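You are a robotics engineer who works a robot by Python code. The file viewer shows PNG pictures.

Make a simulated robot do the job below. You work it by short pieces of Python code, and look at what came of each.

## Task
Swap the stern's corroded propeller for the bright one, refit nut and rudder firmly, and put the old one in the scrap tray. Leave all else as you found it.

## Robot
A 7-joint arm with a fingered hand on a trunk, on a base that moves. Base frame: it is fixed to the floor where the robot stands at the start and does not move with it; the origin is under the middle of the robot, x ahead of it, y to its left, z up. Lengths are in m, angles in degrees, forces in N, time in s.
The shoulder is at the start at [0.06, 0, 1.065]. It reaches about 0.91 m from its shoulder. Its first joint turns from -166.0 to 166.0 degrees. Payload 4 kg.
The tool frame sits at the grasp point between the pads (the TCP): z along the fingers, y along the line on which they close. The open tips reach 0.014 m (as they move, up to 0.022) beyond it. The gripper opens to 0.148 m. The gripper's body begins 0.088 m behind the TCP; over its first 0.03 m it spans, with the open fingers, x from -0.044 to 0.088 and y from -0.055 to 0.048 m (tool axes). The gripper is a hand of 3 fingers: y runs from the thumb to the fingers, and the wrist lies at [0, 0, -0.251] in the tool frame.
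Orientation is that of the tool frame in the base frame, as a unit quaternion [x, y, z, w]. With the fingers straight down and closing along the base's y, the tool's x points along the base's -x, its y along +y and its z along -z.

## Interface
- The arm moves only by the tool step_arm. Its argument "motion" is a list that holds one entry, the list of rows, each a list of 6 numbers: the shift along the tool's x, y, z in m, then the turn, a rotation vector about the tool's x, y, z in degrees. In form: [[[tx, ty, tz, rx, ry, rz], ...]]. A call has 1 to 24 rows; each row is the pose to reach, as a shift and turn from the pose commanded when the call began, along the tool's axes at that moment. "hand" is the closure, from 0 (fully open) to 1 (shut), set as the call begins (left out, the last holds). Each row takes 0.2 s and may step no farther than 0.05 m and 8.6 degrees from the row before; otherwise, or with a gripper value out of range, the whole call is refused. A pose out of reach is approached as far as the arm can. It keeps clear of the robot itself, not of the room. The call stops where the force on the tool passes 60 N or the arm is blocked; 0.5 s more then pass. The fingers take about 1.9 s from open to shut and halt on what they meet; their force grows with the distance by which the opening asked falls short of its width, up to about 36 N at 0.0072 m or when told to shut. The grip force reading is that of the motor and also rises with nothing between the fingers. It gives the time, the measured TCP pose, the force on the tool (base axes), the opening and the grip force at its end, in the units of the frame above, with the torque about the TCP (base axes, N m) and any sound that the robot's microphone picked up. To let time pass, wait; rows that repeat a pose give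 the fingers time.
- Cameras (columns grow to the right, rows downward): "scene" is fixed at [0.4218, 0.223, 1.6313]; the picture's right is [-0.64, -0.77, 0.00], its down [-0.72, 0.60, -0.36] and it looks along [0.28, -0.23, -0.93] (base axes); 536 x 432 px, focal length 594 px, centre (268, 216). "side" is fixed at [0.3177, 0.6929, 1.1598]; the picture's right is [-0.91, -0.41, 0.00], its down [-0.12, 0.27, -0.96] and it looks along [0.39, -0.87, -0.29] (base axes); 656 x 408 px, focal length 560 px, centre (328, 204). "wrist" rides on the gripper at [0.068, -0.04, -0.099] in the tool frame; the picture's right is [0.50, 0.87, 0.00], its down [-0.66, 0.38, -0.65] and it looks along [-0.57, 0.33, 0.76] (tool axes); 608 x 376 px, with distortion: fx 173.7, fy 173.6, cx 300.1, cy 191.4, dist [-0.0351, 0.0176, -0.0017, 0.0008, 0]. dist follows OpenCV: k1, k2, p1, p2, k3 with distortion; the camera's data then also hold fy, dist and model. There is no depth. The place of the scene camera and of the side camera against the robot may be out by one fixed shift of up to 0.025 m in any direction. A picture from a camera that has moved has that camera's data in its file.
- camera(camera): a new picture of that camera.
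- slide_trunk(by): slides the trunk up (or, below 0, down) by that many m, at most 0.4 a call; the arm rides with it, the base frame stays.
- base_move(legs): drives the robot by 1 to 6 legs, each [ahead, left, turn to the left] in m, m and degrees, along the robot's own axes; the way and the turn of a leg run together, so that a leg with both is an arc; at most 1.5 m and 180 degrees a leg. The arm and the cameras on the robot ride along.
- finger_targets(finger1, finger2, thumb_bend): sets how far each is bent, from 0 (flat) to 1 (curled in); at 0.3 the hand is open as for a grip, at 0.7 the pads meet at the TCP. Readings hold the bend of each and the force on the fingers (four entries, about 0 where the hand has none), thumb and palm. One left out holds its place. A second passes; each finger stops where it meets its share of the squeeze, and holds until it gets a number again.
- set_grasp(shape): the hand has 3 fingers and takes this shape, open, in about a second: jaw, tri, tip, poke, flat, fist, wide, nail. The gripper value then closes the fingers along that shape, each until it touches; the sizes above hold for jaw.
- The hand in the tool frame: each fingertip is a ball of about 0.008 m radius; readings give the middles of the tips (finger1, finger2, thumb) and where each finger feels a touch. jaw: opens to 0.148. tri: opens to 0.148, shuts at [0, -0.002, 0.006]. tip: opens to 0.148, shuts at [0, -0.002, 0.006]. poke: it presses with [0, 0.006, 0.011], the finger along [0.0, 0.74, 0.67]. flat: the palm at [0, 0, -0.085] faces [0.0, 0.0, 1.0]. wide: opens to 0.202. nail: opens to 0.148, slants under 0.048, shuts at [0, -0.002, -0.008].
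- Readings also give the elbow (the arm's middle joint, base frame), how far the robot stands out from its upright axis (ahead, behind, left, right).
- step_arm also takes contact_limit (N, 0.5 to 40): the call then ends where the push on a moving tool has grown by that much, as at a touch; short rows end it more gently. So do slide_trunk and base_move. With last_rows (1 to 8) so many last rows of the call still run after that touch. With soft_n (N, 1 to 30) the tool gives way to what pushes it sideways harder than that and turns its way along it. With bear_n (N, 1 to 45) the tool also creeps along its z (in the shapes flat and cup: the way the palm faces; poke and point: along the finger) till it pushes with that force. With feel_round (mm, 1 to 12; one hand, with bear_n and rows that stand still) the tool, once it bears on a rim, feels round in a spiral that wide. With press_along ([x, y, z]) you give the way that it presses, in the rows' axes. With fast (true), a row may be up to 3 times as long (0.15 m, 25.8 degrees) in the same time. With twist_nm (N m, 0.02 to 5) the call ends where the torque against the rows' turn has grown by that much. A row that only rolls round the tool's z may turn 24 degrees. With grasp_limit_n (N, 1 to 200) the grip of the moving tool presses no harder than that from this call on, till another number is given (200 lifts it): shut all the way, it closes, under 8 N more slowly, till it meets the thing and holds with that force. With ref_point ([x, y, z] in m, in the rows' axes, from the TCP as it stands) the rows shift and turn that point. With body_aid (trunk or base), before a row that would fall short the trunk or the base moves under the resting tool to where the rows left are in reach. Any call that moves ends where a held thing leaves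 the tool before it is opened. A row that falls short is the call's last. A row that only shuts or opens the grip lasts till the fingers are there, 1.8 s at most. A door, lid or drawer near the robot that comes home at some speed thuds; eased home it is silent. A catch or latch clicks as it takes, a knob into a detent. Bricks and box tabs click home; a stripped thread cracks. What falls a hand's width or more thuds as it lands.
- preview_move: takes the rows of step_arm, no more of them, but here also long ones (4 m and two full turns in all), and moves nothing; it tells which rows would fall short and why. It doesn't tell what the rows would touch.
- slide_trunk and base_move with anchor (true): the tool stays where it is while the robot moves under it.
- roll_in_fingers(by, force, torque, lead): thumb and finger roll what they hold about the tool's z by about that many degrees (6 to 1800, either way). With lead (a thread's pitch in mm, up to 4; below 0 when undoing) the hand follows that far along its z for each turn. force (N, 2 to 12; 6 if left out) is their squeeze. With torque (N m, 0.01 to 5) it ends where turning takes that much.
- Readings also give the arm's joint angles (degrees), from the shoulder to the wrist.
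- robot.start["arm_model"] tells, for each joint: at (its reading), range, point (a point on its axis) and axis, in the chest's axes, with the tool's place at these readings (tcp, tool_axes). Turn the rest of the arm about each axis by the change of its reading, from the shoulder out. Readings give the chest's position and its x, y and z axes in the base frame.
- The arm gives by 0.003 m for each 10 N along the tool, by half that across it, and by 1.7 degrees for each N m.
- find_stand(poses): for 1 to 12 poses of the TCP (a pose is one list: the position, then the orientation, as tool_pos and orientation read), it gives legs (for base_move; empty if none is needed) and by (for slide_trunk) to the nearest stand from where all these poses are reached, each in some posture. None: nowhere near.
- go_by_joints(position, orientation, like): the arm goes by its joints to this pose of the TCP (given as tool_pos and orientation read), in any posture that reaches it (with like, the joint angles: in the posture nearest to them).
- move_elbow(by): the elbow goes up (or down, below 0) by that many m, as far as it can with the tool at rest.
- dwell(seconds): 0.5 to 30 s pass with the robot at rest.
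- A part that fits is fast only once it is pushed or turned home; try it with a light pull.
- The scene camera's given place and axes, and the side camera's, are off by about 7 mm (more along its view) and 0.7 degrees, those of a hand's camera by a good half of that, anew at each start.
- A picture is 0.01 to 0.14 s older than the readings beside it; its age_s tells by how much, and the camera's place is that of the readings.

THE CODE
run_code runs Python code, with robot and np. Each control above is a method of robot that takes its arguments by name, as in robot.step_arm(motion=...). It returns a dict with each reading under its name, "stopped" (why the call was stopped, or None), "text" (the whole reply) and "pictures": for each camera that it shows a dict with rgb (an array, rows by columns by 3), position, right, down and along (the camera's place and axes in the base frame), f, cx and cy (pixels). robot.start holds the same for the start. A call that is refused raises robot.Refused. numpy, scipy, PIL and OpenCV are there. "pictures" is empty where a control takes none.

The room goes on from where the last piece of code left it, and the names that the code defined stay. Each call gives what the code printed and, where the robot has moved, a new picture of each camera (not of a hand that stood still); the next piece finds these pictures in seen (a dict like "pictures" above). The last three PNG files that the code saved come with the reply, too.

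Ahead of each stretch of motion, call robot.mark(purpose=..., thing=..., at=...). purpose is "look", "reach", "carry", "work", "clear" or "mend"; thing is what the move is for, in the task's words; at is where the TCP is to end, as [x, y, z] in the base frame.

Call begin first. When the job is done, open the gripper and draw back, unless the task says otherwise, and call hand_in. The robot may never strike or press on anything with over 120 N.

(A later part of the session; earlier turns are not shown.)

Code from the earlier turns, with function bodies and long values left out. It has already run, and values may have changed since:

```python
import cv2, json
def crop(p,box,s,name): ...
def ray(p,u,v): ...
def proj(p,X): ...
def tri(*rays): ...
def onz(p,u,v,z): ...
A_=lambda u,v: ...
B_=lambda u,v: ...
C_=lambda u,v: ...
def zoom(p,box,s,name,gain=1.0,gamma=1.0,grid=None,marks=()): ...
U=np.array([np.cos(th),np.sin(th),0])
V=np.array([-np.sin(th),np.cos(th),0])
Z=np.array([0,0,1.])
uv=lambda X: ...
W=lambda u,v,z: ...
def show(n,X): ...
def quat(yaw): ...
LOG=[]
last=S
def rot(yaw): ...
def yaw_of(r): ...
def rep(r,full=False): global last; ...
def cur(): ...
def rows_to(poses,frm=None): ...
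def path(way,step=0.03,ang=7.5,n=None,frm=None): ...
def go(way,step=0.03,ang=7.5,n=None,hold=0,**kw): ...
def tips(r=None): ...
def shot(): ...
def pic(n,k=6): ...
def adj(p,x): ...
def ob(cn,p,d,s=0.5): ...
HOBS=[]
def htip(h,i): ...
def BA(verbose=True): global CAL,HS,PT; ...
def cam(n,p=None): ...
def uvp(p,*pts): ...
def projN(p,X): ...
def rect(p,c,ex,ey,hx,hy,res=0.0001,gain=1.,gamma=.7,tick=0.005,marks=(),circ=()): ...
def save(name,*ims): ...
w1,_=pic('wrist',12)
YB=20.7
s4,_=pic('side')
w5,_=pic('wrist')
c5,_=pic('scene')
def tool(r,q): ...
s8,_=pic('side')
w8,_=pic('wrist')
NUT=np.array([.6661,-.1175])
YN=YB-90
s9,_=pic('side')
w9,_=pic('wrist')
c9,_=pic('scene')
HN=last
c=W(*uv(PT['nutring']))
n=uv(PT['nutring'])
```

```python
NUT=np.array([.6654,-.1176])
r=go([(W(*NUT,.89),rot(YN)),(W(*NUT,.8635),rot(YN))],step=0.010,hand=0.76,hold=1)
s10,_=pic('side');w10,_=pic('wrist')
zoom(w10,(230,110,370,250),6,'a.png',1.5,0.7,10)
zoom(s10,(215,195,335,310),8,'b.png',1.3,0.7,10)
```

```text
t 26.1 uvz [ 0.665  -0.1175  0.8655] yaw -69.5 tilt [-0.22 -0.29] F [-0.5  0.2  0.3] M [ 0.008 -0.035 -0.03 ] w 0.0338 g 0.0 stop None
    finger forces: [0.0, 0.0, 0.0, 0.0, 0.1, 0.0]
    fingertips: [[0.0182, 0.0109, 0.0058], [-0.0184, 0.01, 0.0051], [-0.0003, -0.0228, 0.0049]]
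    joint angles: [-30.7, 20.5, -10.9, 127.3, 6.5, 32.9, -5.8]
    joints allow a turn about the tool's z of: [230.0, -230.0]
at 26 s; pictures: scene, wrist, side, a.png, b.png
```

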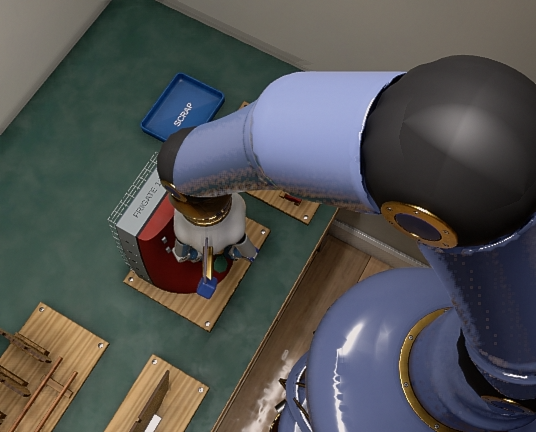

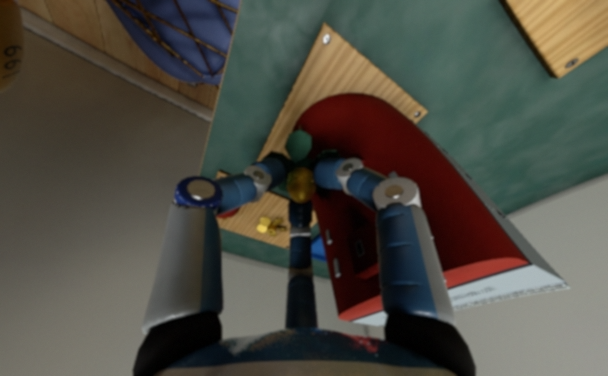

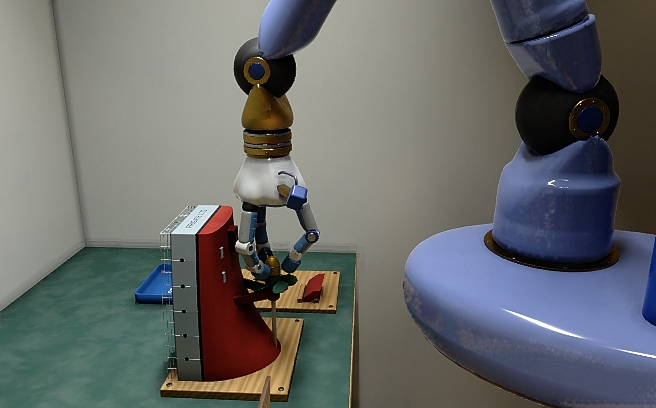

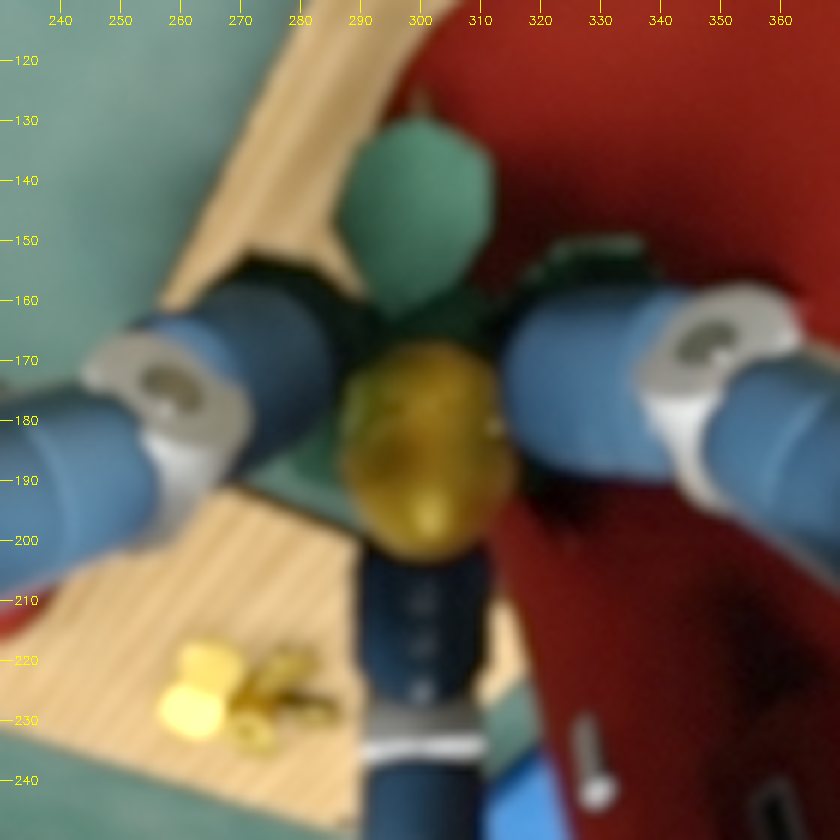

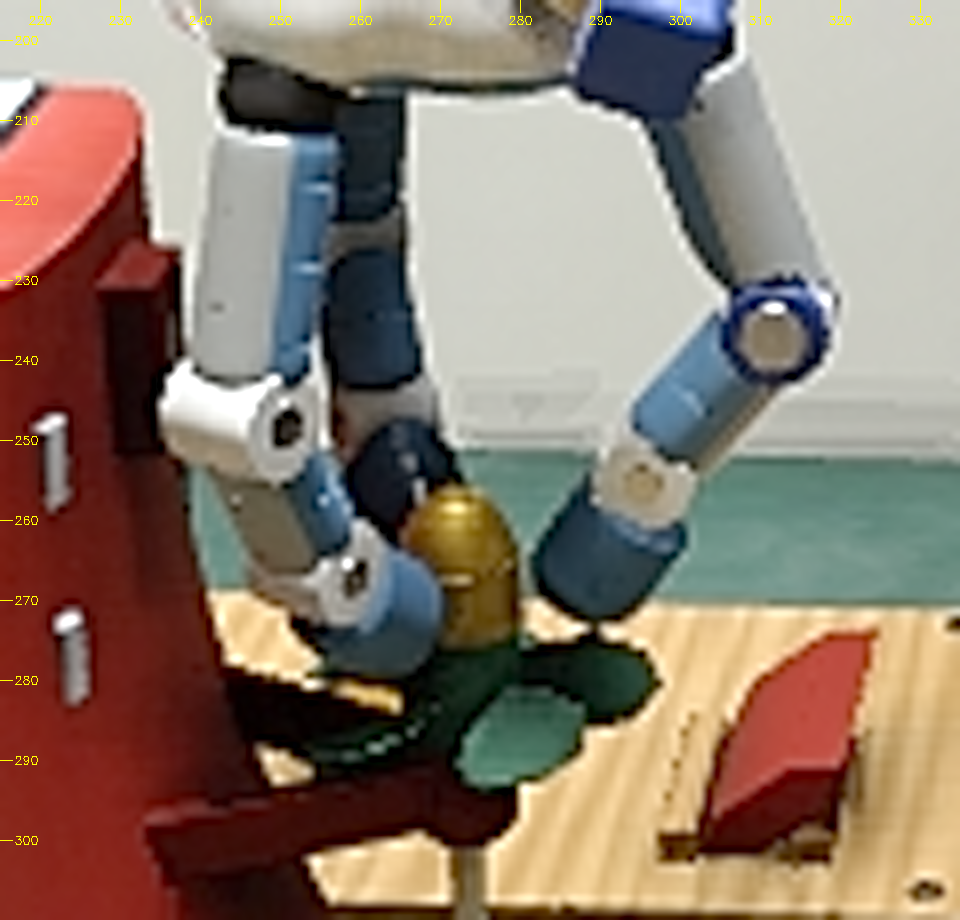

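```python
r=go([(W(*NUT,.8612),rot(YN))],n=2)
robot.mark(purpose='work',thing='nut',at=list(map(float,W(*NUT,.862))))
r=rep(robot.roll_in_fingers(by=-20,force=12,torque=0.35),True)
print(uv(np.array(r['tool_pos'])),yaw_of(r))
s11,_=pic('side');w11,_=pic('wrist')
zoom(w11,(230,110,370,250),6,'a.png',1.5,0.7,10)
zoom(s11,(215,195,335,310),8,'b.png',1.3,0.7,10)
```

```text
t 27.0 uvz [ 0.6651 -0.1163  0.8603] yaw -69.5 tilt [-0.07  0.09] F [-0.2  0.1  0.1] M [ 0.078 -0.019  0.   ] w 0.0372 g 0.0 stop None
    finger forces: [0.0, 0.0, 0.1, 0.0, 0.0, 0.1]
    fingertips: [[0.0221, 0.0135, 0.0056], [-0.0235, 0.0132, 0.0055], [0.0006, -0.0252, 0.006]]
    joint angles: [-29.9, 21.1, -10.4, 127.5, 7.3, 32.0, -6.7]
    joints allow a turn about the tool's z of: [230.0, -230.0]
time_s: 33.0
tool_pos: [0.6641, 0.1234, 0.8601]
orientation: [0.418, 0.909, 0.0, 0.0]
ft_force: [0.3, 0.7, 0.6]
mean force: [0.17, -0.25, -0.01]
moment: [-0.01, -0.02, 0.01]
gripper_width: 0.0261
grip_force: 0.2
shape: tip
bend: [0.63, 0.63, 0.63]
finger forces: [0.0, 0.0, 0.0, 0.1, 0.0, 0.1]
fingertips: [[0.0176, 0.0111, 0.0054], [-0.0188, 0.0109, 0.0055], [-0.0001, -0.0207, 0.0061]]
joint angles: [-25.7, 21.0, -5.5, 127.4, 3.7, 31.7, -23.3]
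elbow: [0.4723, 0.0635, 1.3682]
trunk travel left (down, up): [-0.5, 0.09]
robot x, y, heading: [0.2729, 0.0024, -0.2]
stands out: [0.454, 0.307, 0.331, 0.262]
chest position: [0.2719, 0.0005, 1.0662]
chest axes: [[1.0, -0.0033, 0.0], [0.0033, 1.0, -0.0001], [0.0, 0.0001, 1.0]]
fingers rolled: -20.0
strokes: 1
[ 0.6651 -0.1181  0.8601] -49.39029302657157
at 33 s; pictures: scene, wrist, side, a.png, b.png
```

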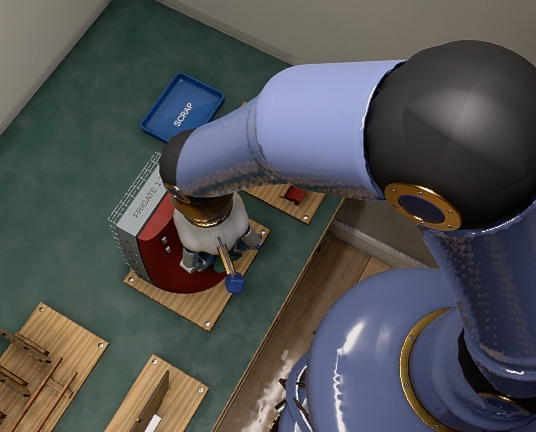

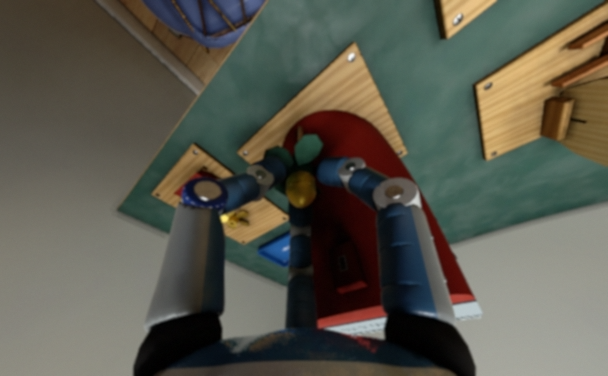

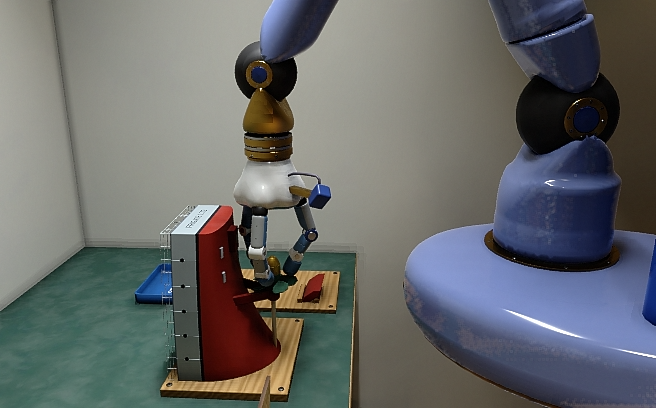

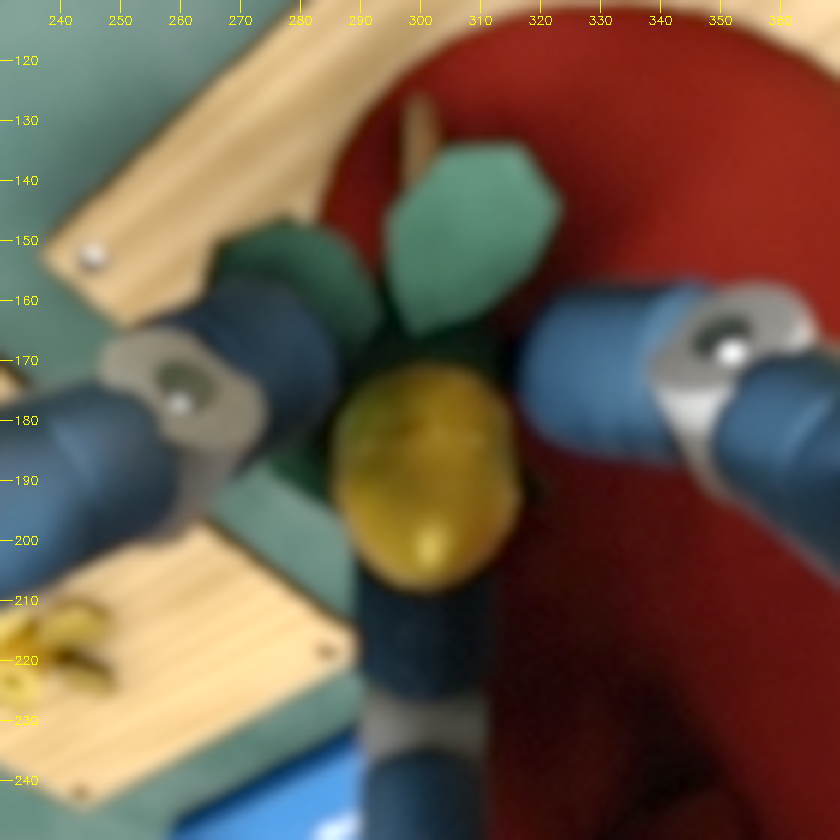

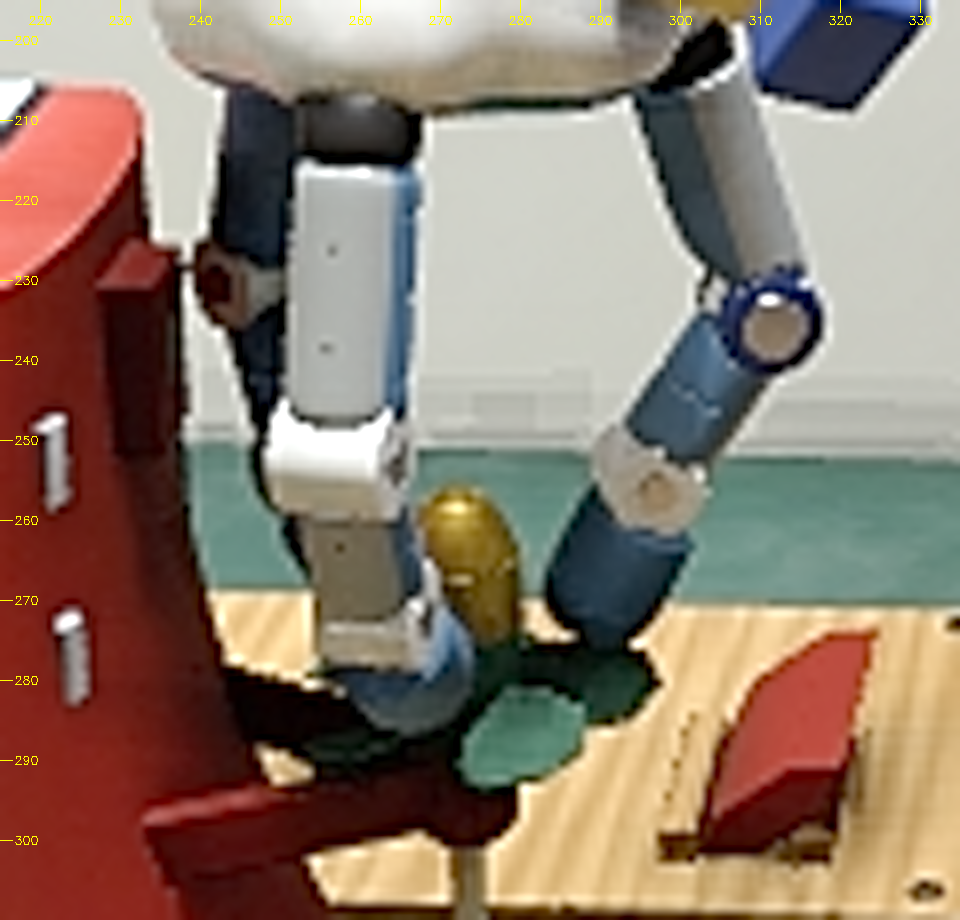

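```python
def brief(r,tag=''):
    global last
    last=r;LOG.append(r)
    ex=[l for l in r['text'].split('\n') if l.startswith(('heard','stopped'))]
    print(tag,'t',r['time_s'],uv(np.array(r['tool_pos'])),'yaw %.1f'%yaw_of(r),'F',uv(np.array(r['ft_force'])).round(1),'Mz',r['moment'][2],'w',r['gripper_width'],'ff',[r['finger forces'][i] for i in(0,1,4)],ex)
    return r
def roll(a,n=None,**kw):
    n=n or int(np.ceil(abs(a)/24))
    return robot.step_arm(motion=[[[0,0,0,0,0,a*(i+1)/n] for i in range(n)]],**kw)
brief(roll(42),'back')
r=rep(robot.step_arm(motion=[[[0]*6]*2],hand=1.0,grasp_limit_n=18))
r=rep(roll(-44,4,twist_nm=0.4))
s12,_=pic('side');w12,_=pic('wrist')
zoom(s12,(215,195,335,310),8,'b.png',1.3,0.7,10)
```

```text
back t 33.9 [ 0.6649 -0.1186  0.8603] yaw -91.6 F [ 0.3 -0.3 -0.6] Mz 0.03 w 0.0261 ff [0.0, 0.0, 0.0] []
t 35.4 uvz [ 0.6646 -0.1185  0.8598] yaw -91.3 tilt [-0.1  -0.05] F [-2.   0.2  0.2] M [-0.008  0.035  0.05 ] w 0.0168 g 17.0 stop None
    mean force: [-0.87, -0.33, 0.2]
    finger forces: [13.3, 14.2, 0.1, 0.0, 14.5, 0.0]
    fingertips: [[0.0157, 0.0081, 0.0051], [-0.0137, 0.0084, 0.0057], [0.0, -0.0146, 0.0058]]
    touch: [[0.0102, 0.0062, 0.0049], [-0.0087, 0.0056, 0.0061], [0.0006, -0.0102, 0.0058]]
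    joint angles: [-33.8, 21.6, -14.8, 127.4, 10.2, 32.2, 12.4]
    joints allow a turn about the tool's z of: [210.0, -250.0]
t 36.7 uvz [ 0.6649 -0.1186  0.8589] yaw -47.4 tilt [0. 0.] F [-0.6 -2.7 -0.4] M [ 0.001  0.032 -0.2  ] w 0.0165 g 17.9 stop None
    finger forces: [18.3, 15.8, 0.0, 0.0, 16.5, 0.1]
    fingertips: [[0.0097, 0.0136, 0.0047], [-0.0155, 0.0023, 0.0047], [0.0001, -0.0143, 0.0039]]
    touch: [[0.0068, 0.0086, 0.0049], [-0.0103, 0.0008, 0.0051], [0.0, -0.0092, 0.0052]]
    joint angles: [-24.1, 21.0, -3.9, 127.5, 2.7, 31.6, -24.6]
    joints allow a turn about the tool's z of: [250.0, -210.0]
at 37 s; pictures: scene, wrist, side, b.png
```

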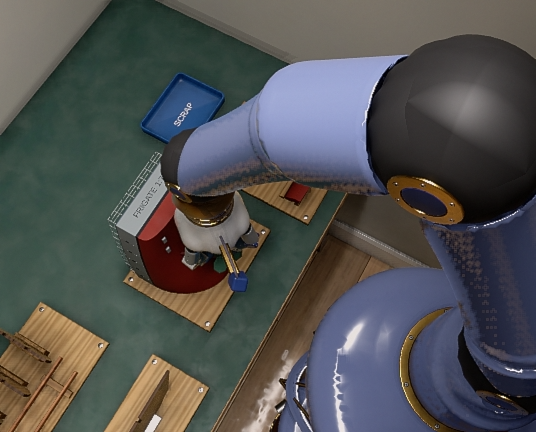

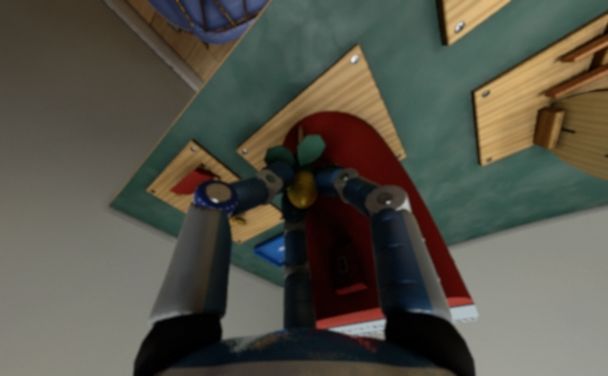

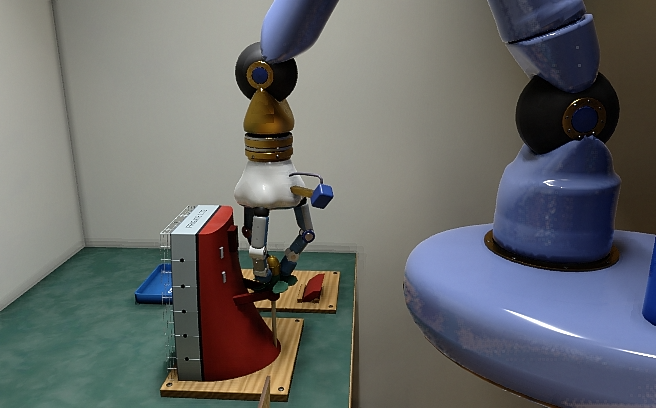

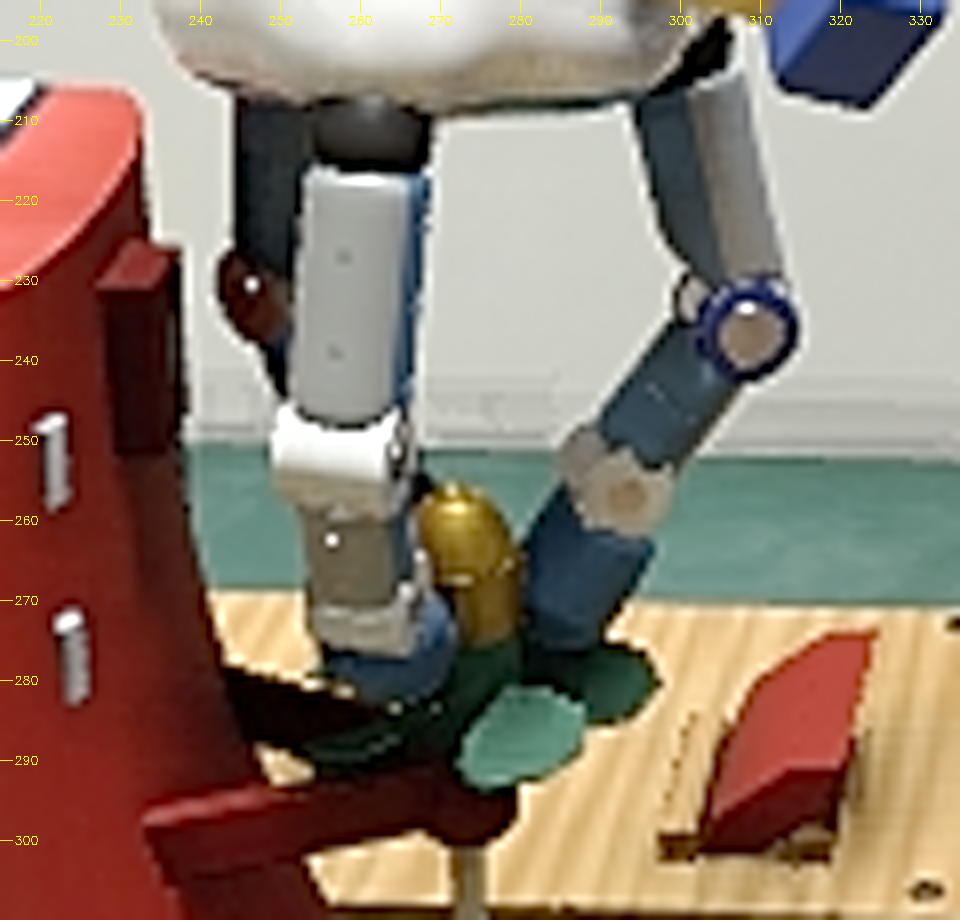

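```python
def stroke_back(a=44,hand=0.81,dz=0.0):
    return robot.step_arm(motion=[[[0,0,0,0,0,0],[0,0,0,0,0,0],[0,0,0,0,0,a/2],[0,0,0,0,0,a]]],hand=hand)
rep(stroke_back(44))
r=rep(robot.step_arm(motion=[[[0]*6]*2],hand=1.0,grasp_limit_n=200))
r=rep(roll(-22,3,twist_nm=0.6))
if not r['stopped']: r=rep(roll(-22,3,twist_nm=0.6))
s13,_=pic('side');w13,_=pic('wrist')
zoom(s13,(215,195,335,310),8,'b.png',1.3,0.7,10)
```

```text
t 38.8 uvz [ 0.6645 -0.1169  0.8592] yaw -91.5 tilt [-0.15  0.06] F [ 0.2 -0.4 -0.2] M [ 0.007  0.019 -0.02 ] w 0.0286 g 0.0 stop None
    finger forces: [0.0, 0.0, 0.0, 0.0, 0.0, 0.0]
    fingertips: [[0.0198, 0.0111, 0.0067], [-0.0188, 0.0108, 0.0058], [-0.0001, -0.0209, 0.0057]]
    joint angles: [-33.0, 21.5, -13.8, 127.4, 9.6, 32.1, 13.4]
    joints allow a turn about the tool's z of: [210.0, -250.0]
t 40.0 uvz [ 0.6648 -0.118   0.8586] yaw -91.3 tilt [-0.05  0.1 ] F [-2.3  0.8 -0.7] M [ 0.015 -0.016  0.03 ] w 0.018 g 35.7 stop None
    mean force: [-0.56, 0.04, 0.19]
    finger forces: [31.1, 31.6, 0.0, 0.1, 32.9, 0.0]
    fingertips: [[0.0141, 0.007, 0.0057], [-0.0138, 0.0076, 0.005], [0.0004, -0.0133, 0.0039]]
    touch: [[0.0097, 0.0065, 0.0054], [-0.009, 0.0059, 0.0053], [0.0002, -0.0093, 0.0042]]
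    joint angles: [-32.9, 21.6, -13.7, 127.6, 9.5, 31.9, 13.1]
    joints allow a turn about the tool's z of: [210.0, -250.0]
t 41.1 uvz [ 0.6632 -0.1153  0.859 ] yaw -69.5 tilt [-0.35 -0.1 ] F [-2.4  4.5  0. ] M [-0.027  0.042 -0.11 ] w 0.0181 g 35.4 stop None
    finger forces: [29.9, 37.3, 0.1, 0.1, 36.5, 0.0]
    fingertips: [[0.0087, 0.0111, 0.0039], [-0.0173, 0.0022, 0.0045], [0.0004, -0.0133, 0.0039]]
    touch: [[0.0058, 0.0097, 0.0037], [-0.0136, 0.0029, 0.0049], [-0.0014, -0.0087, 0.0044]]
    joint angles: [-28.4, 21.3, -8.2, 127.5, 5.7, 31.7, -4.9]
    joints allow a turn about the tool's z of: [230.0, -230.0]
t 42.2 uvz [ 0.6657 -0.1308  0.8584] yaw -47.6 tilt [-0.32 -0.17] F [  3.3 -29.4  -4.1] M [-0.049  0.125 -0.03 ] w 0.0148 g 36.0 stop None
    finger forces: [0.0, 25.0, 0.0, 0.0, 48.9, 0.0]
    fingertips: [[0.0071, -0.0172, -0.0049], [0.008, 0.0191, -0.0033], [0.0002, -0.0055, -0.0002]]
    touch: [-, [0.0096, 0.0153, -0.0028], [0.0038, -0.0074, -0.0035]]
    joint angles: [-22.4, 21.4, -3.2, 127.3, 1.7, 31.7, -24.6]
    joints allow a turn about the tool's z of: [250.0, -210.0]
at 42 s; pictures: scene, wrist, side, b.png
```

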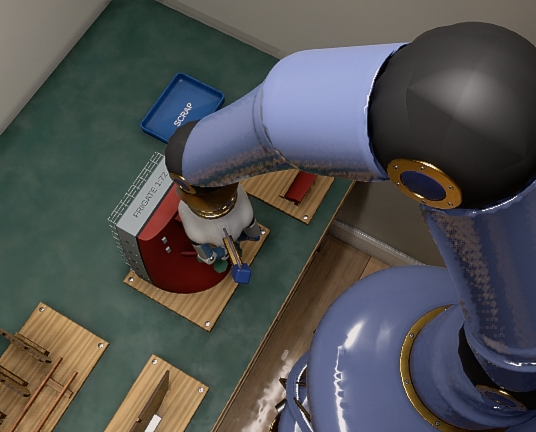

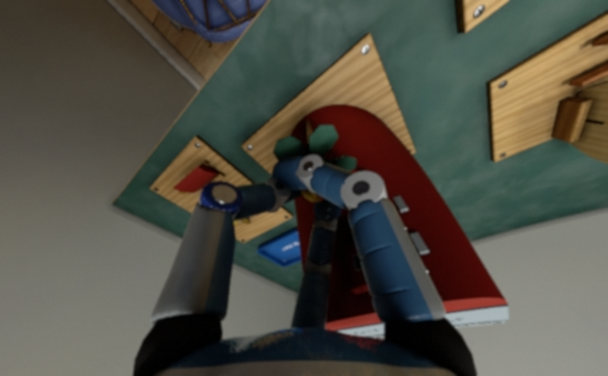

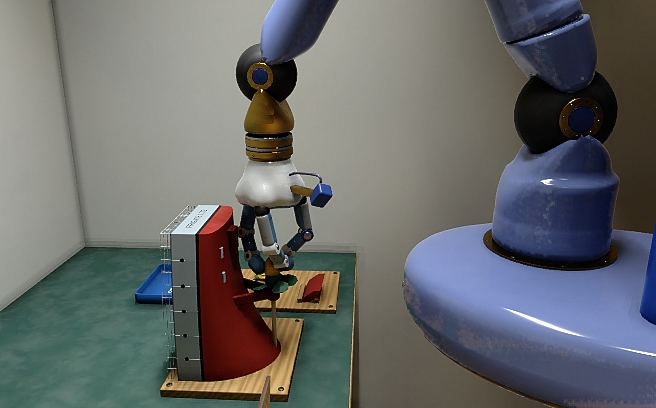

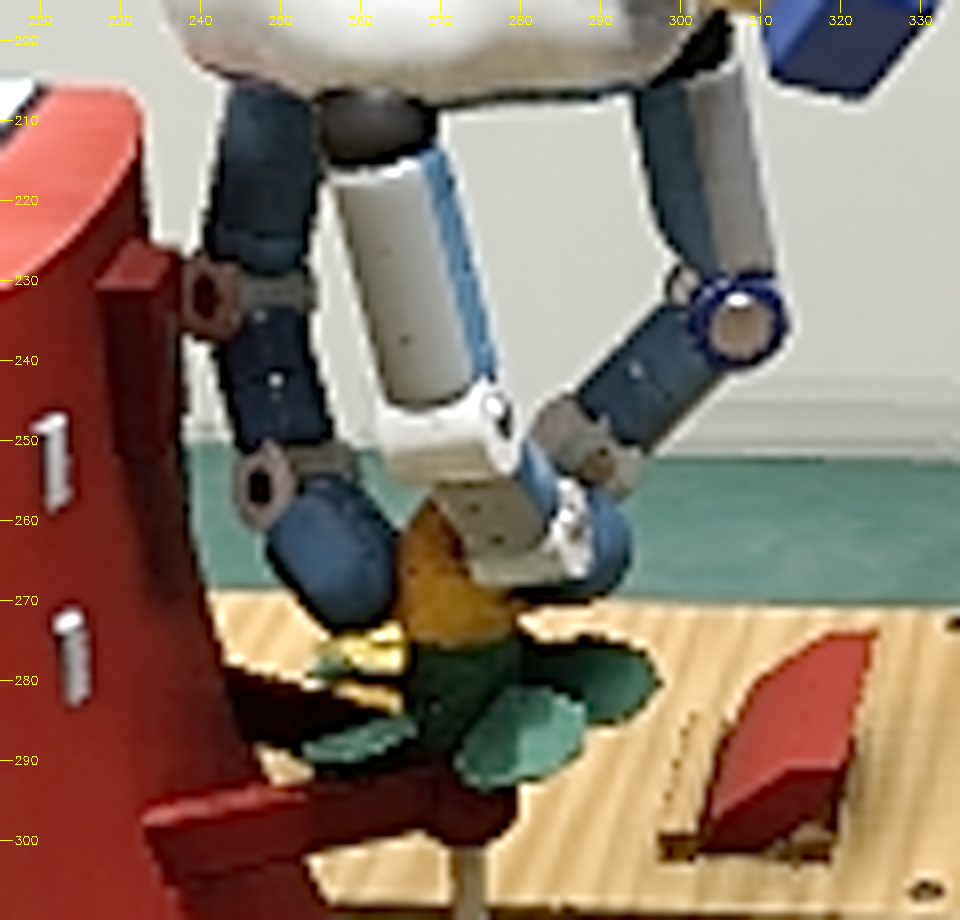

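```python
robot.mark(purpose='mend',thing='nut',at=list(map(float,W(*NUT,.861))))
rep(robot.step_arm(motion=[[[0]*6,[0]*6,[0]*6,[0,0,0,0,0,8],[0,0,0,0,0,16],[0,0,0,0,0,22]]],hand=0.78,grasp_limit_n=16))
s14,_=pic('side');w14,_=pic('wrist')
zoom(w14,(230,110,370,250),6,'a.png',1.5,0.7,10)
zoom(s14,(215,195,335,310),8,'b.png',1.3,0.7,10)
def cr(p,box,s,gain=1.3,gamma=.7):
    x0,y0,x1,y1=box
    a=cv2.resize(np.asarray(p['rgb'])[y0:y1,x0:x1].astype(np.float32)/255,None,fx=s,fy=s,interpolation=cv2.INTER_CUBIC)
    return (np.clip(a*gain,0,1)**gamma*255).astype(np.uint8)
save('c.png',*[cr(p,(260,250,286,286),12) for p in (s4,s10,s12,s14)])
```

```text
t 45.8 uvz [ 0.6645 -0.1175  0.8605] yaw -69.4 tilt [0.19 0.13] F [ 0.2 -0.8  0.2] M [-0.013 -0.006 -0.02 ] w 0.0333 g 0.1 stop None
    finger forces: [0.0, 0.0, 0.0, 0.1, 0.0, 0.1]
    fingertips: [[0.0208, 0.012, 0.0061], [-0.0209, 0.0114, 0.007], [0.0007, -0.0237, 0.0057]]
    joint angles: [-27.8, 20.9, -7.7, 127.6, 5.3, 31.7, -4.9]
    joints allow a turn about the tool's z of: [230.0, -230.0]
at 46 s; pictures: scene, wrist, side, a.png, b.png, c.png
```

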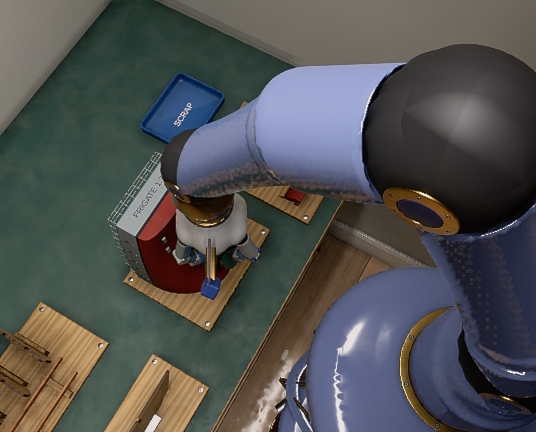

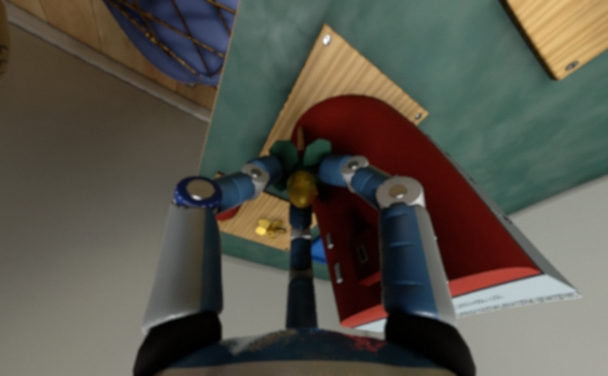

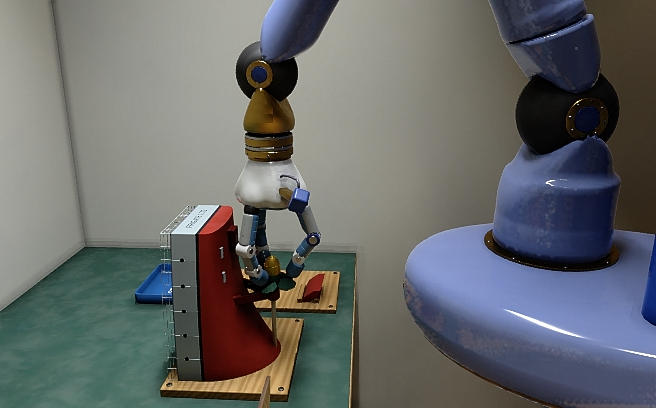

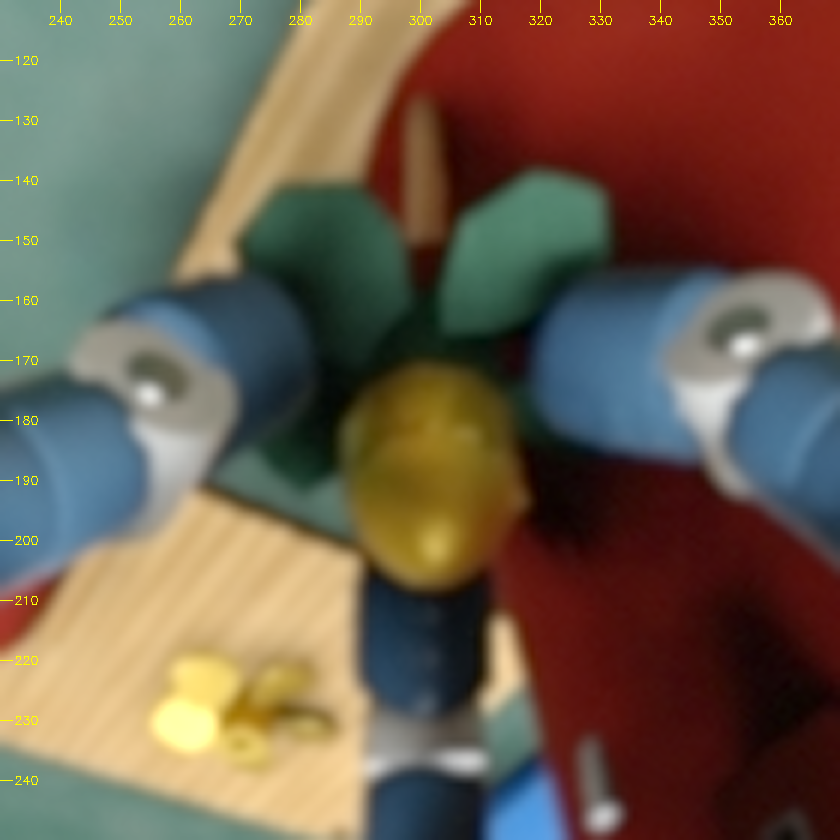

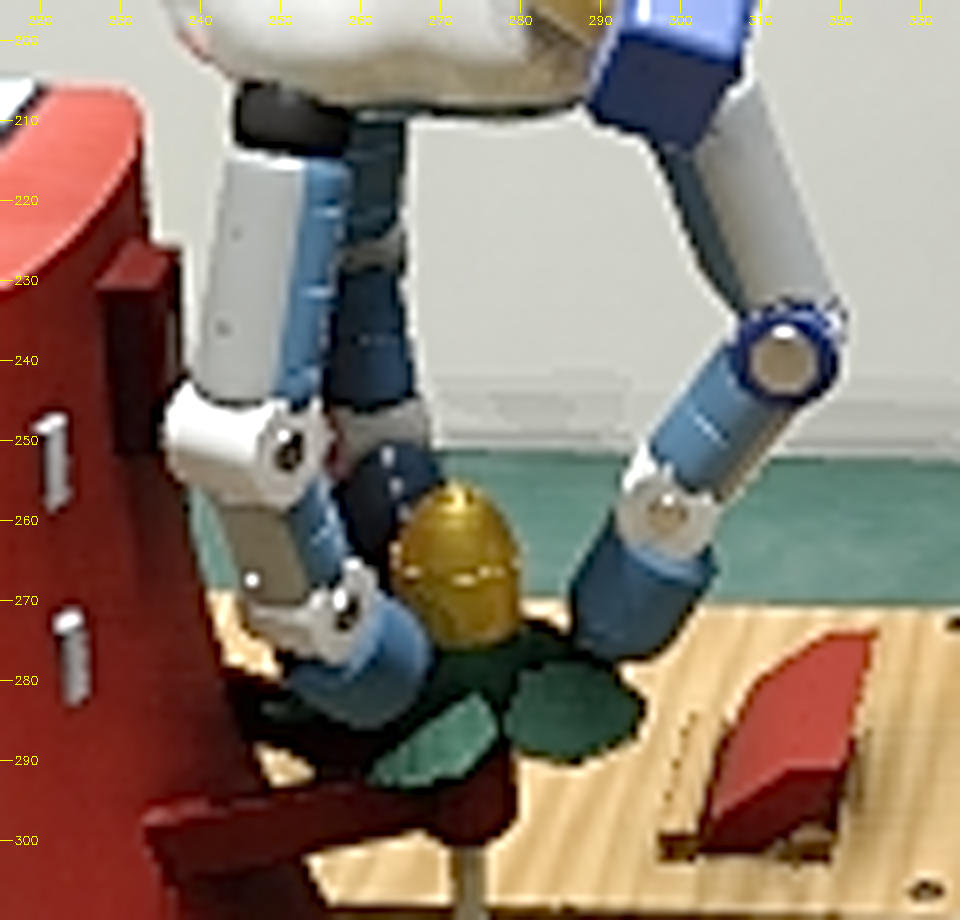

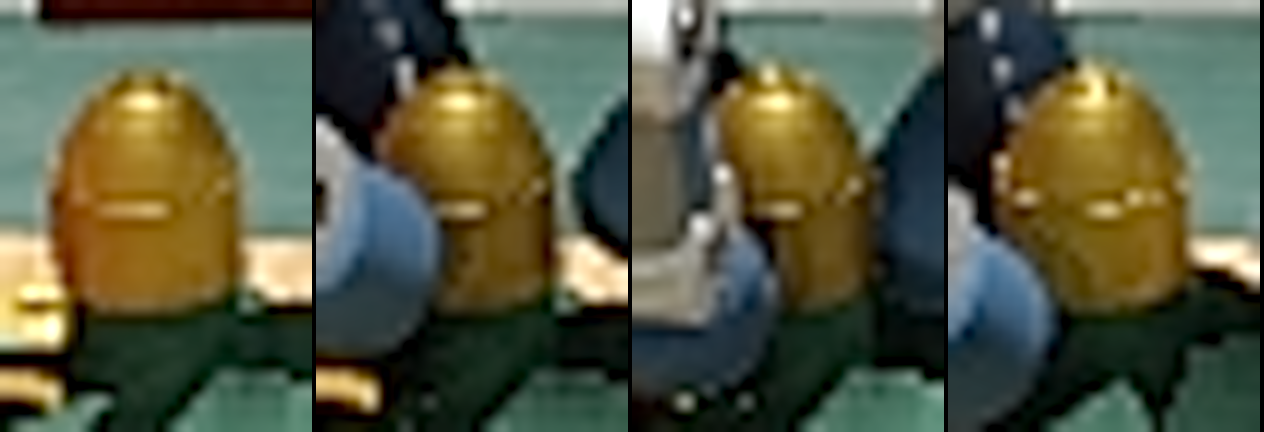

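```python
robot.mark(purpose='work',thing='nut',at=list(map(float,W(*NUT,.862))))
def turn(a,g=10,dz=0.0,n=2,**kw):
    return robot.step_arm(motion=[[[0]*6]+[[0,0,0,0,0,a*(i+1)/n] for i in range(n)]],hand=1.0,grasp_limit_n=g,**kw)
def back(a,hand=0.815):
    return robot.step_arm(motion=[[[0]*6,[0,0,0,0,0,a/2],[0,0,0,0,0,a]]],hand=hand)
brief(robot.step_arm(motion=[[[0,0,0,0,0,11],[0,0,0,0,0,22]]],hand=0.815),'back')
rep(turn(-44,n=3))
sa,_=pic('side')
brief(back(44),'back')
rep(turn(-44,n=3))
sb,_=pic('side')
save('c.png',*[cr(p,(255,245,296,296),9) for p in (s14,sa,sb)])
```

```text
back t 46.6 [ 0.6646 -0.1181  0.8605] yaw -91.3 F [ 0.9  0.1 -0.2] Mz -0.03 w 0.0277 ff [5.4, 5.8, 4.6] []
t 48.7 uvz [ 0.6659 -0.1198  0.861 ] yaw -47.1 tilt [ 0.08 -0.24] F [ 2.6 -2.6 -0.3] M [-0.032  0.001 -0.04 ] w 0.0237 g 9.7 stop None
    finger forces: [6.6, 5.2, 0.0, 0.0, 4.8, 0.0]
    fingertips: [[0.0139, 0.0103, 0.005], [-0.0141, 0.0072, 0.0039], [-0.0008, -0.0159, 0.0036]]
    touch: [[0.01, 0.0064, 0.0055], [-0.0087, 0.004, 0.0037], [0.0018, -0.0111, 0.0039]]
    joint angles: [-22.5, 20.8, -1.8, 127.5, 1.1, 31.6, -23.4]
    joints allow a turn about the tool's z of: [250.0, -210.0]
back t 50.2 [ 0.6654 -0.1183  0.8604] yaw -91.6 F [0.2 0.2 0.1] Mz 0.04 w 0.0265 ff [0.3, 0.1, 0.2] []
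t 51.6 uvz [ 0.6667 -0.1181  0.8612] yaw -47.3 tilt [0.24 0.08] F [ 1.7 -0.   0.9] M [-0.009  0.004 -0.04 ] w 0.0194 g 6.9 stop None
    finger forces: [7.8, 6.5, 0.0, 0.0, 5.0, 0.1]
    fingertips: [[0.0139, 0.0085, 0.0062], [-0.0143, 0.0066, 0.0049], [0.0002, -0.0165, 0.0054]]
    touch: [[0.0102, 0.004, 0.0062], [-0.0088, 0.0039, 0.0054], [0.0014, -0.01, 0.0056]]
    joint angles: [-21.7, 20.8, -0.9, 127.6, 0.5, 31.4, -22.6]
    joints allow a turn about the tool's z of: [250.0, -210.0]
at 52 s; pictures: scene, wrist, side, c.png
```

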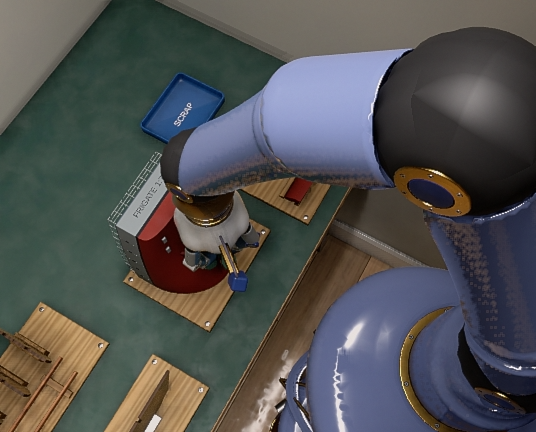

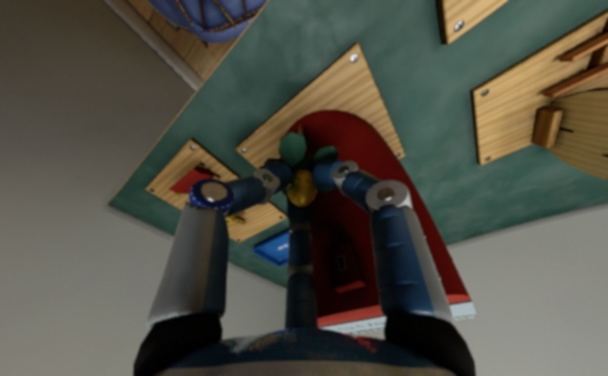

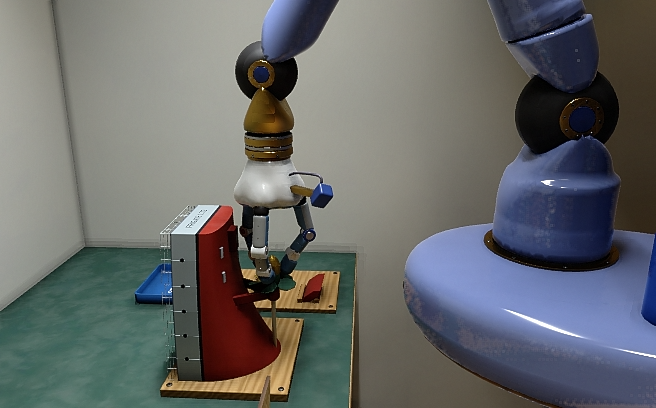

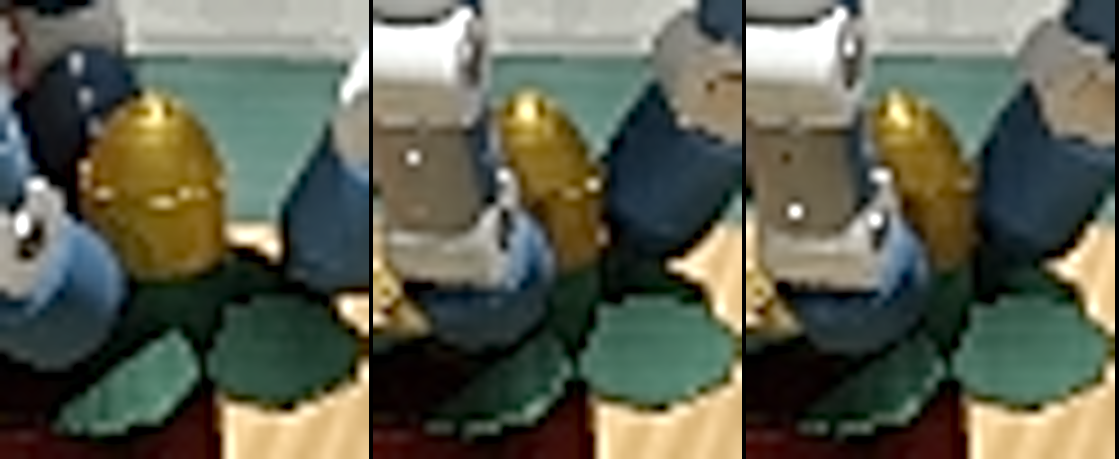

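```python
def nut_top(p):
    """sub-pixel row of the nut's ring, top and bottom edges in the side picture"""
    a=np.asarray(p['rgb'],float)
    gold=(a[...,0]-a[...,2])/(a.sum(-1)+30)
    col=gold[240:285,270:274].mean(1)
    g=np.clip((col-0.0)/0.22,0,1)
    idx=np.where(g>0.5)[0]
    i0,i1=idx[0],idx[-1]
    top=240+i0+1-g[i0-2:i0+1].sum(); bot=240+i1+g[i1:i1+3].sum()
    return round(top,2),round(bot,2)
print([nut_top(p) for p in (s4,s9,s10,s14)])
ims=[];NS=2
for k in range(4):
    brief(back(44),'back')
    p,_=pic('side',4); ims.append(p); print('   strokes',NS,nut_top(p))
    brief(turn(-44),'turn');NS+=1
save('c.png',*[cr(p,(260,245,286,286),9) for p in [s9]+ims])
```

```text
[(np.float64(241.0), np.float64(277.07)), (np.float64(255.38), np.float64(276.97)), (np.float64(255.0), np.float64(276.24)), (np.float64(255.29), np.float64(276.5))]
back t 53.5 [ 0.665  -0.1183  0.861 ] yaw -91.6 F [-0.5  0.6 -0.3] Mz 0.02 w 0.0283 ff [0.1, 0.1, 0.0] []
   strokes 2 (np.float64(254.27), np.float64(276.47))
turn t 55.2 [ 0.6661 -0.1189  0.8601] yaw -47.3 F [ 2.4 -2.1  0.2] Mz -0.02 w 0.0184 ff [9.1, 9.8, 7.7] []
back t 56.9 [ 0.6657 -0.1183  0.8606] yaw -91.5 F [ 0.6 -0.4  0.4] Mz -0.04 w 0.0287 ff [0.1, 0.0, 0.1] []
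   strokes 3 (np.float64(254.4), np.float64(276.27))
turn t 59.2 [ 0.6639 -0.1172  0.86  ] yaw -47.5 F [ 2.5 -0.8  0.3] Mz 0.01 w 0.0196 ff [5.5, 6.0, 4.6] []
back t 60.8 [ 0.664  -0.1179  0.8614] yaw -91.5 F [-0.1 -0.4  0.5] Mz 0.0 w 0.0268 ff [0.0, 0.1, 0.0] []
   strokes 4 (np.float64(254.28), np.float64(276.03))
turn t 62.9 [ 0.6641 -0.1183  0.861 ] yaw -47.4 F [ 0.2 -0.3  0.3] Mz -0.01 w 0.0166 ff [9.1, 10.0, 9.0] []
back t 64.8 [ 0.6644 -0.1167  0.859 ] yaw -91.7 F [0.  0.1 0.6] Mz 0.04 w 0.0282 ff [0.0, 0.1, 0.0] []
   strokes 5 (np.float64(254.31), np.float64(276.2))
turn t 67.3 [ 0.6648 -0.1165  0.8604] yaw -47.4 F [ 2.2 -0.9 -2.2] Mz -0.02 w 0.0177 ff [5.3, 7.4, 4.8] []
at 67 s; pictures: scene, wrist, side, c.png
```

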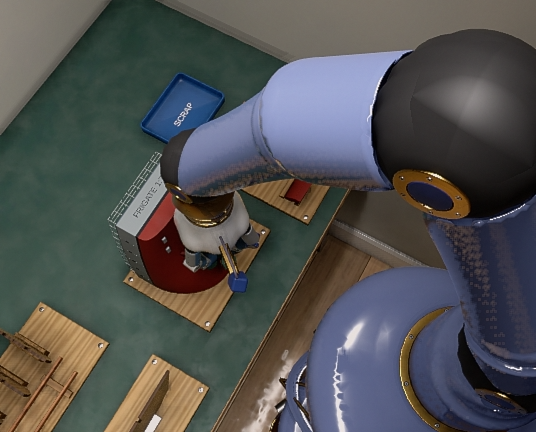

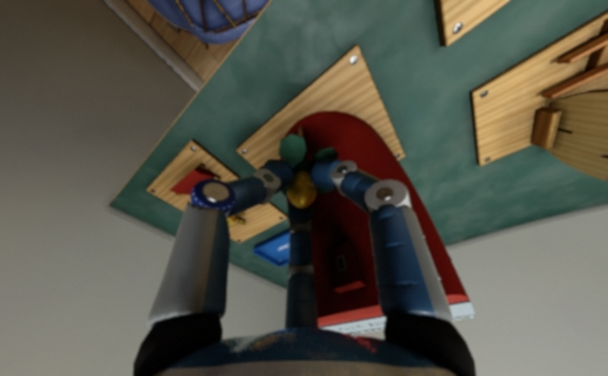

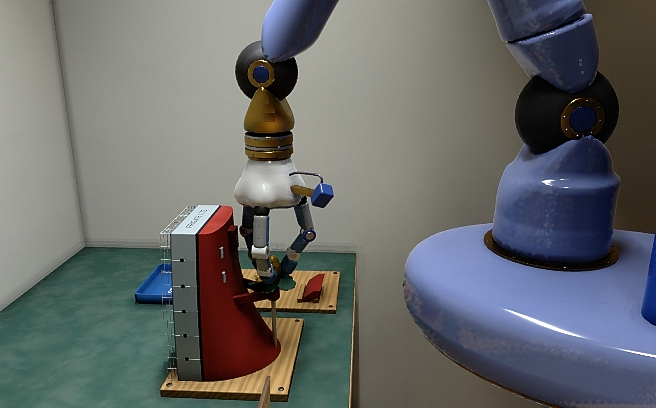

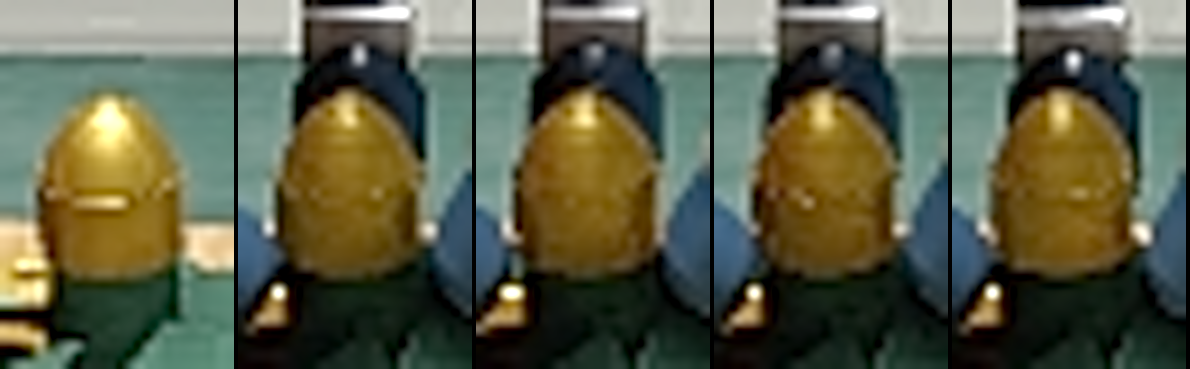

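```python
def lum(p): return np.asarray(p['rgb'],float)@[.299,.587,.114]
np.set_printoptions(linewidth=200)
for p in ims:
    L=lum(p); print(L[251:258,268:277].mean(1).round(0), L[272:280,270:275].mean(1).round(0))
for p in (s4,s9,s10,s14):
    L=lum(p); print(L[251:258,268:277].mean(1).round(0), L[272:280,270:275].mean(1).round(0))
save('c.png',*[cv2.resize(np.clip(lum(p)[248:282,261:284]*2,0,255).astype(np.uint8),None,fx=12,fy=12,interpolation=cv2.INTER_NEAREST)[...,None].repeat(3,2) for p in [s10]+ims])
```

```text
[26. 12.  7.  6. 24. 58. 75.] [39. 36. 33. 26.  6.  9.  9.  7.]
[18. 12.  8. 10. 25. 59. 76.] [37. 32. 30. 23.  5.  8.  8.  6.]
[18. 13.  7.  9. 25. 62. 74.] [36. 32. 30. 24.  4.  8.  8.  6.]
[36. 23.  9.  5. 30. 64. 77.] [44. 40. 42. 23.  3.  7.  7.  5.]
[ 6. 64. 83. 74. 73. 73. 61.] [60. 58. 55. 49. 11. 14. 18. 17.]
[ 55.  70.  75.  69.  67. 104. 130.] [60. 58. 55. 51. 16. 19. 22. 20.]
[39. 44. 43. 35. 36. 70. 64.] [28. 26. 27. 21.  4.  7.  9. 11.]
[49. 60. 60. 54. 59. 82. 80.] [40. 38. 35. 29.  7. 10. 10.  8.]
at 67 s; pictures: c.png
```

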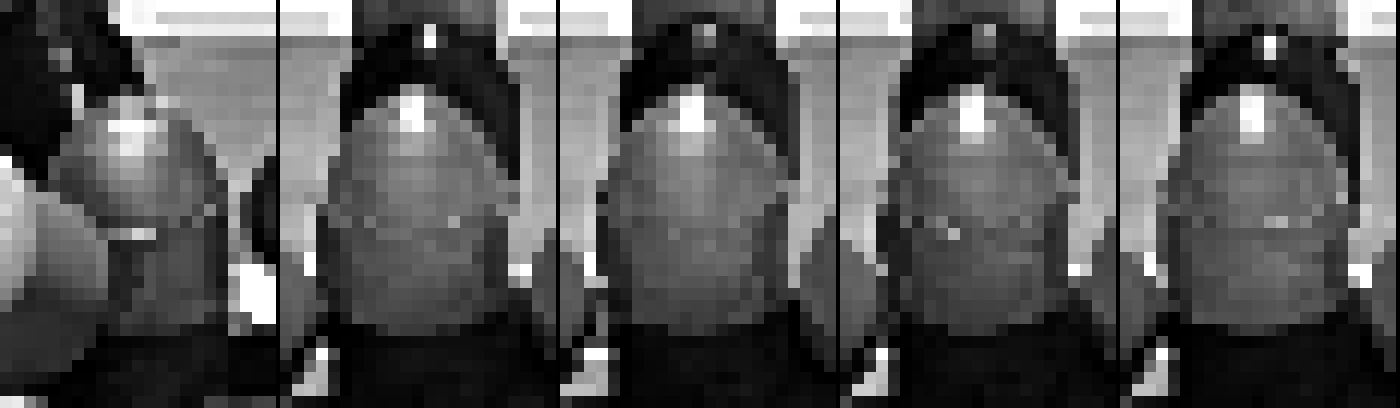

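```python
rep(robot.step_arm(motion=[[[0,0,-0.001*i,0,0,0] for i in (1,2,3,4,5)]],contact_limit=4))
p,_=pic('side',4);w,_=pic('wrist',4)
zoom(p,(235,225,315,305),11,'b.png',1.6,0.7,10)
```

```text
t 68.6 uvz [ 0.6654 -0.1163  0.8605] yaw -47.4 tilt [-0.08 -0.08] F [ 0.9 -3.1 -1.6] M [-0.067 -0.007  0.01 ] w 0.0174 g 9.9 stop stopped in row 4: the force on the tool changed by as much as was asked; the commanded pose now lies on the row's line, as far along as the tool got
    finger forces: [6.9, 10.0, 0.1, 0.0, 7.7, 0.0]
    fingertips: [[0.0135, 0.0069, 0.0056], [-0.0149, 0.0081, 0.0059], [-0.0004, -0.0159, 0.0069]]
    touch: [[0.0087, 0.0052, 0.0052], [-0.0101, 0.0049, 0.0061], [-0.0008, -0.0112, 0.0059]]
    joint angles: [-22.7, 20.8, -1.8, 127.5, 1.1, 31.7, -22.9]
    joints allow a turn about the tool's z of: [250.0, -210.0]
    stopped in row 4: the force on the tool changed by as much as was asked; the commanded pose now lies on the row's line, as far along as the tool got
at 69 s; pictures: scene, wrist, side, b.png
```

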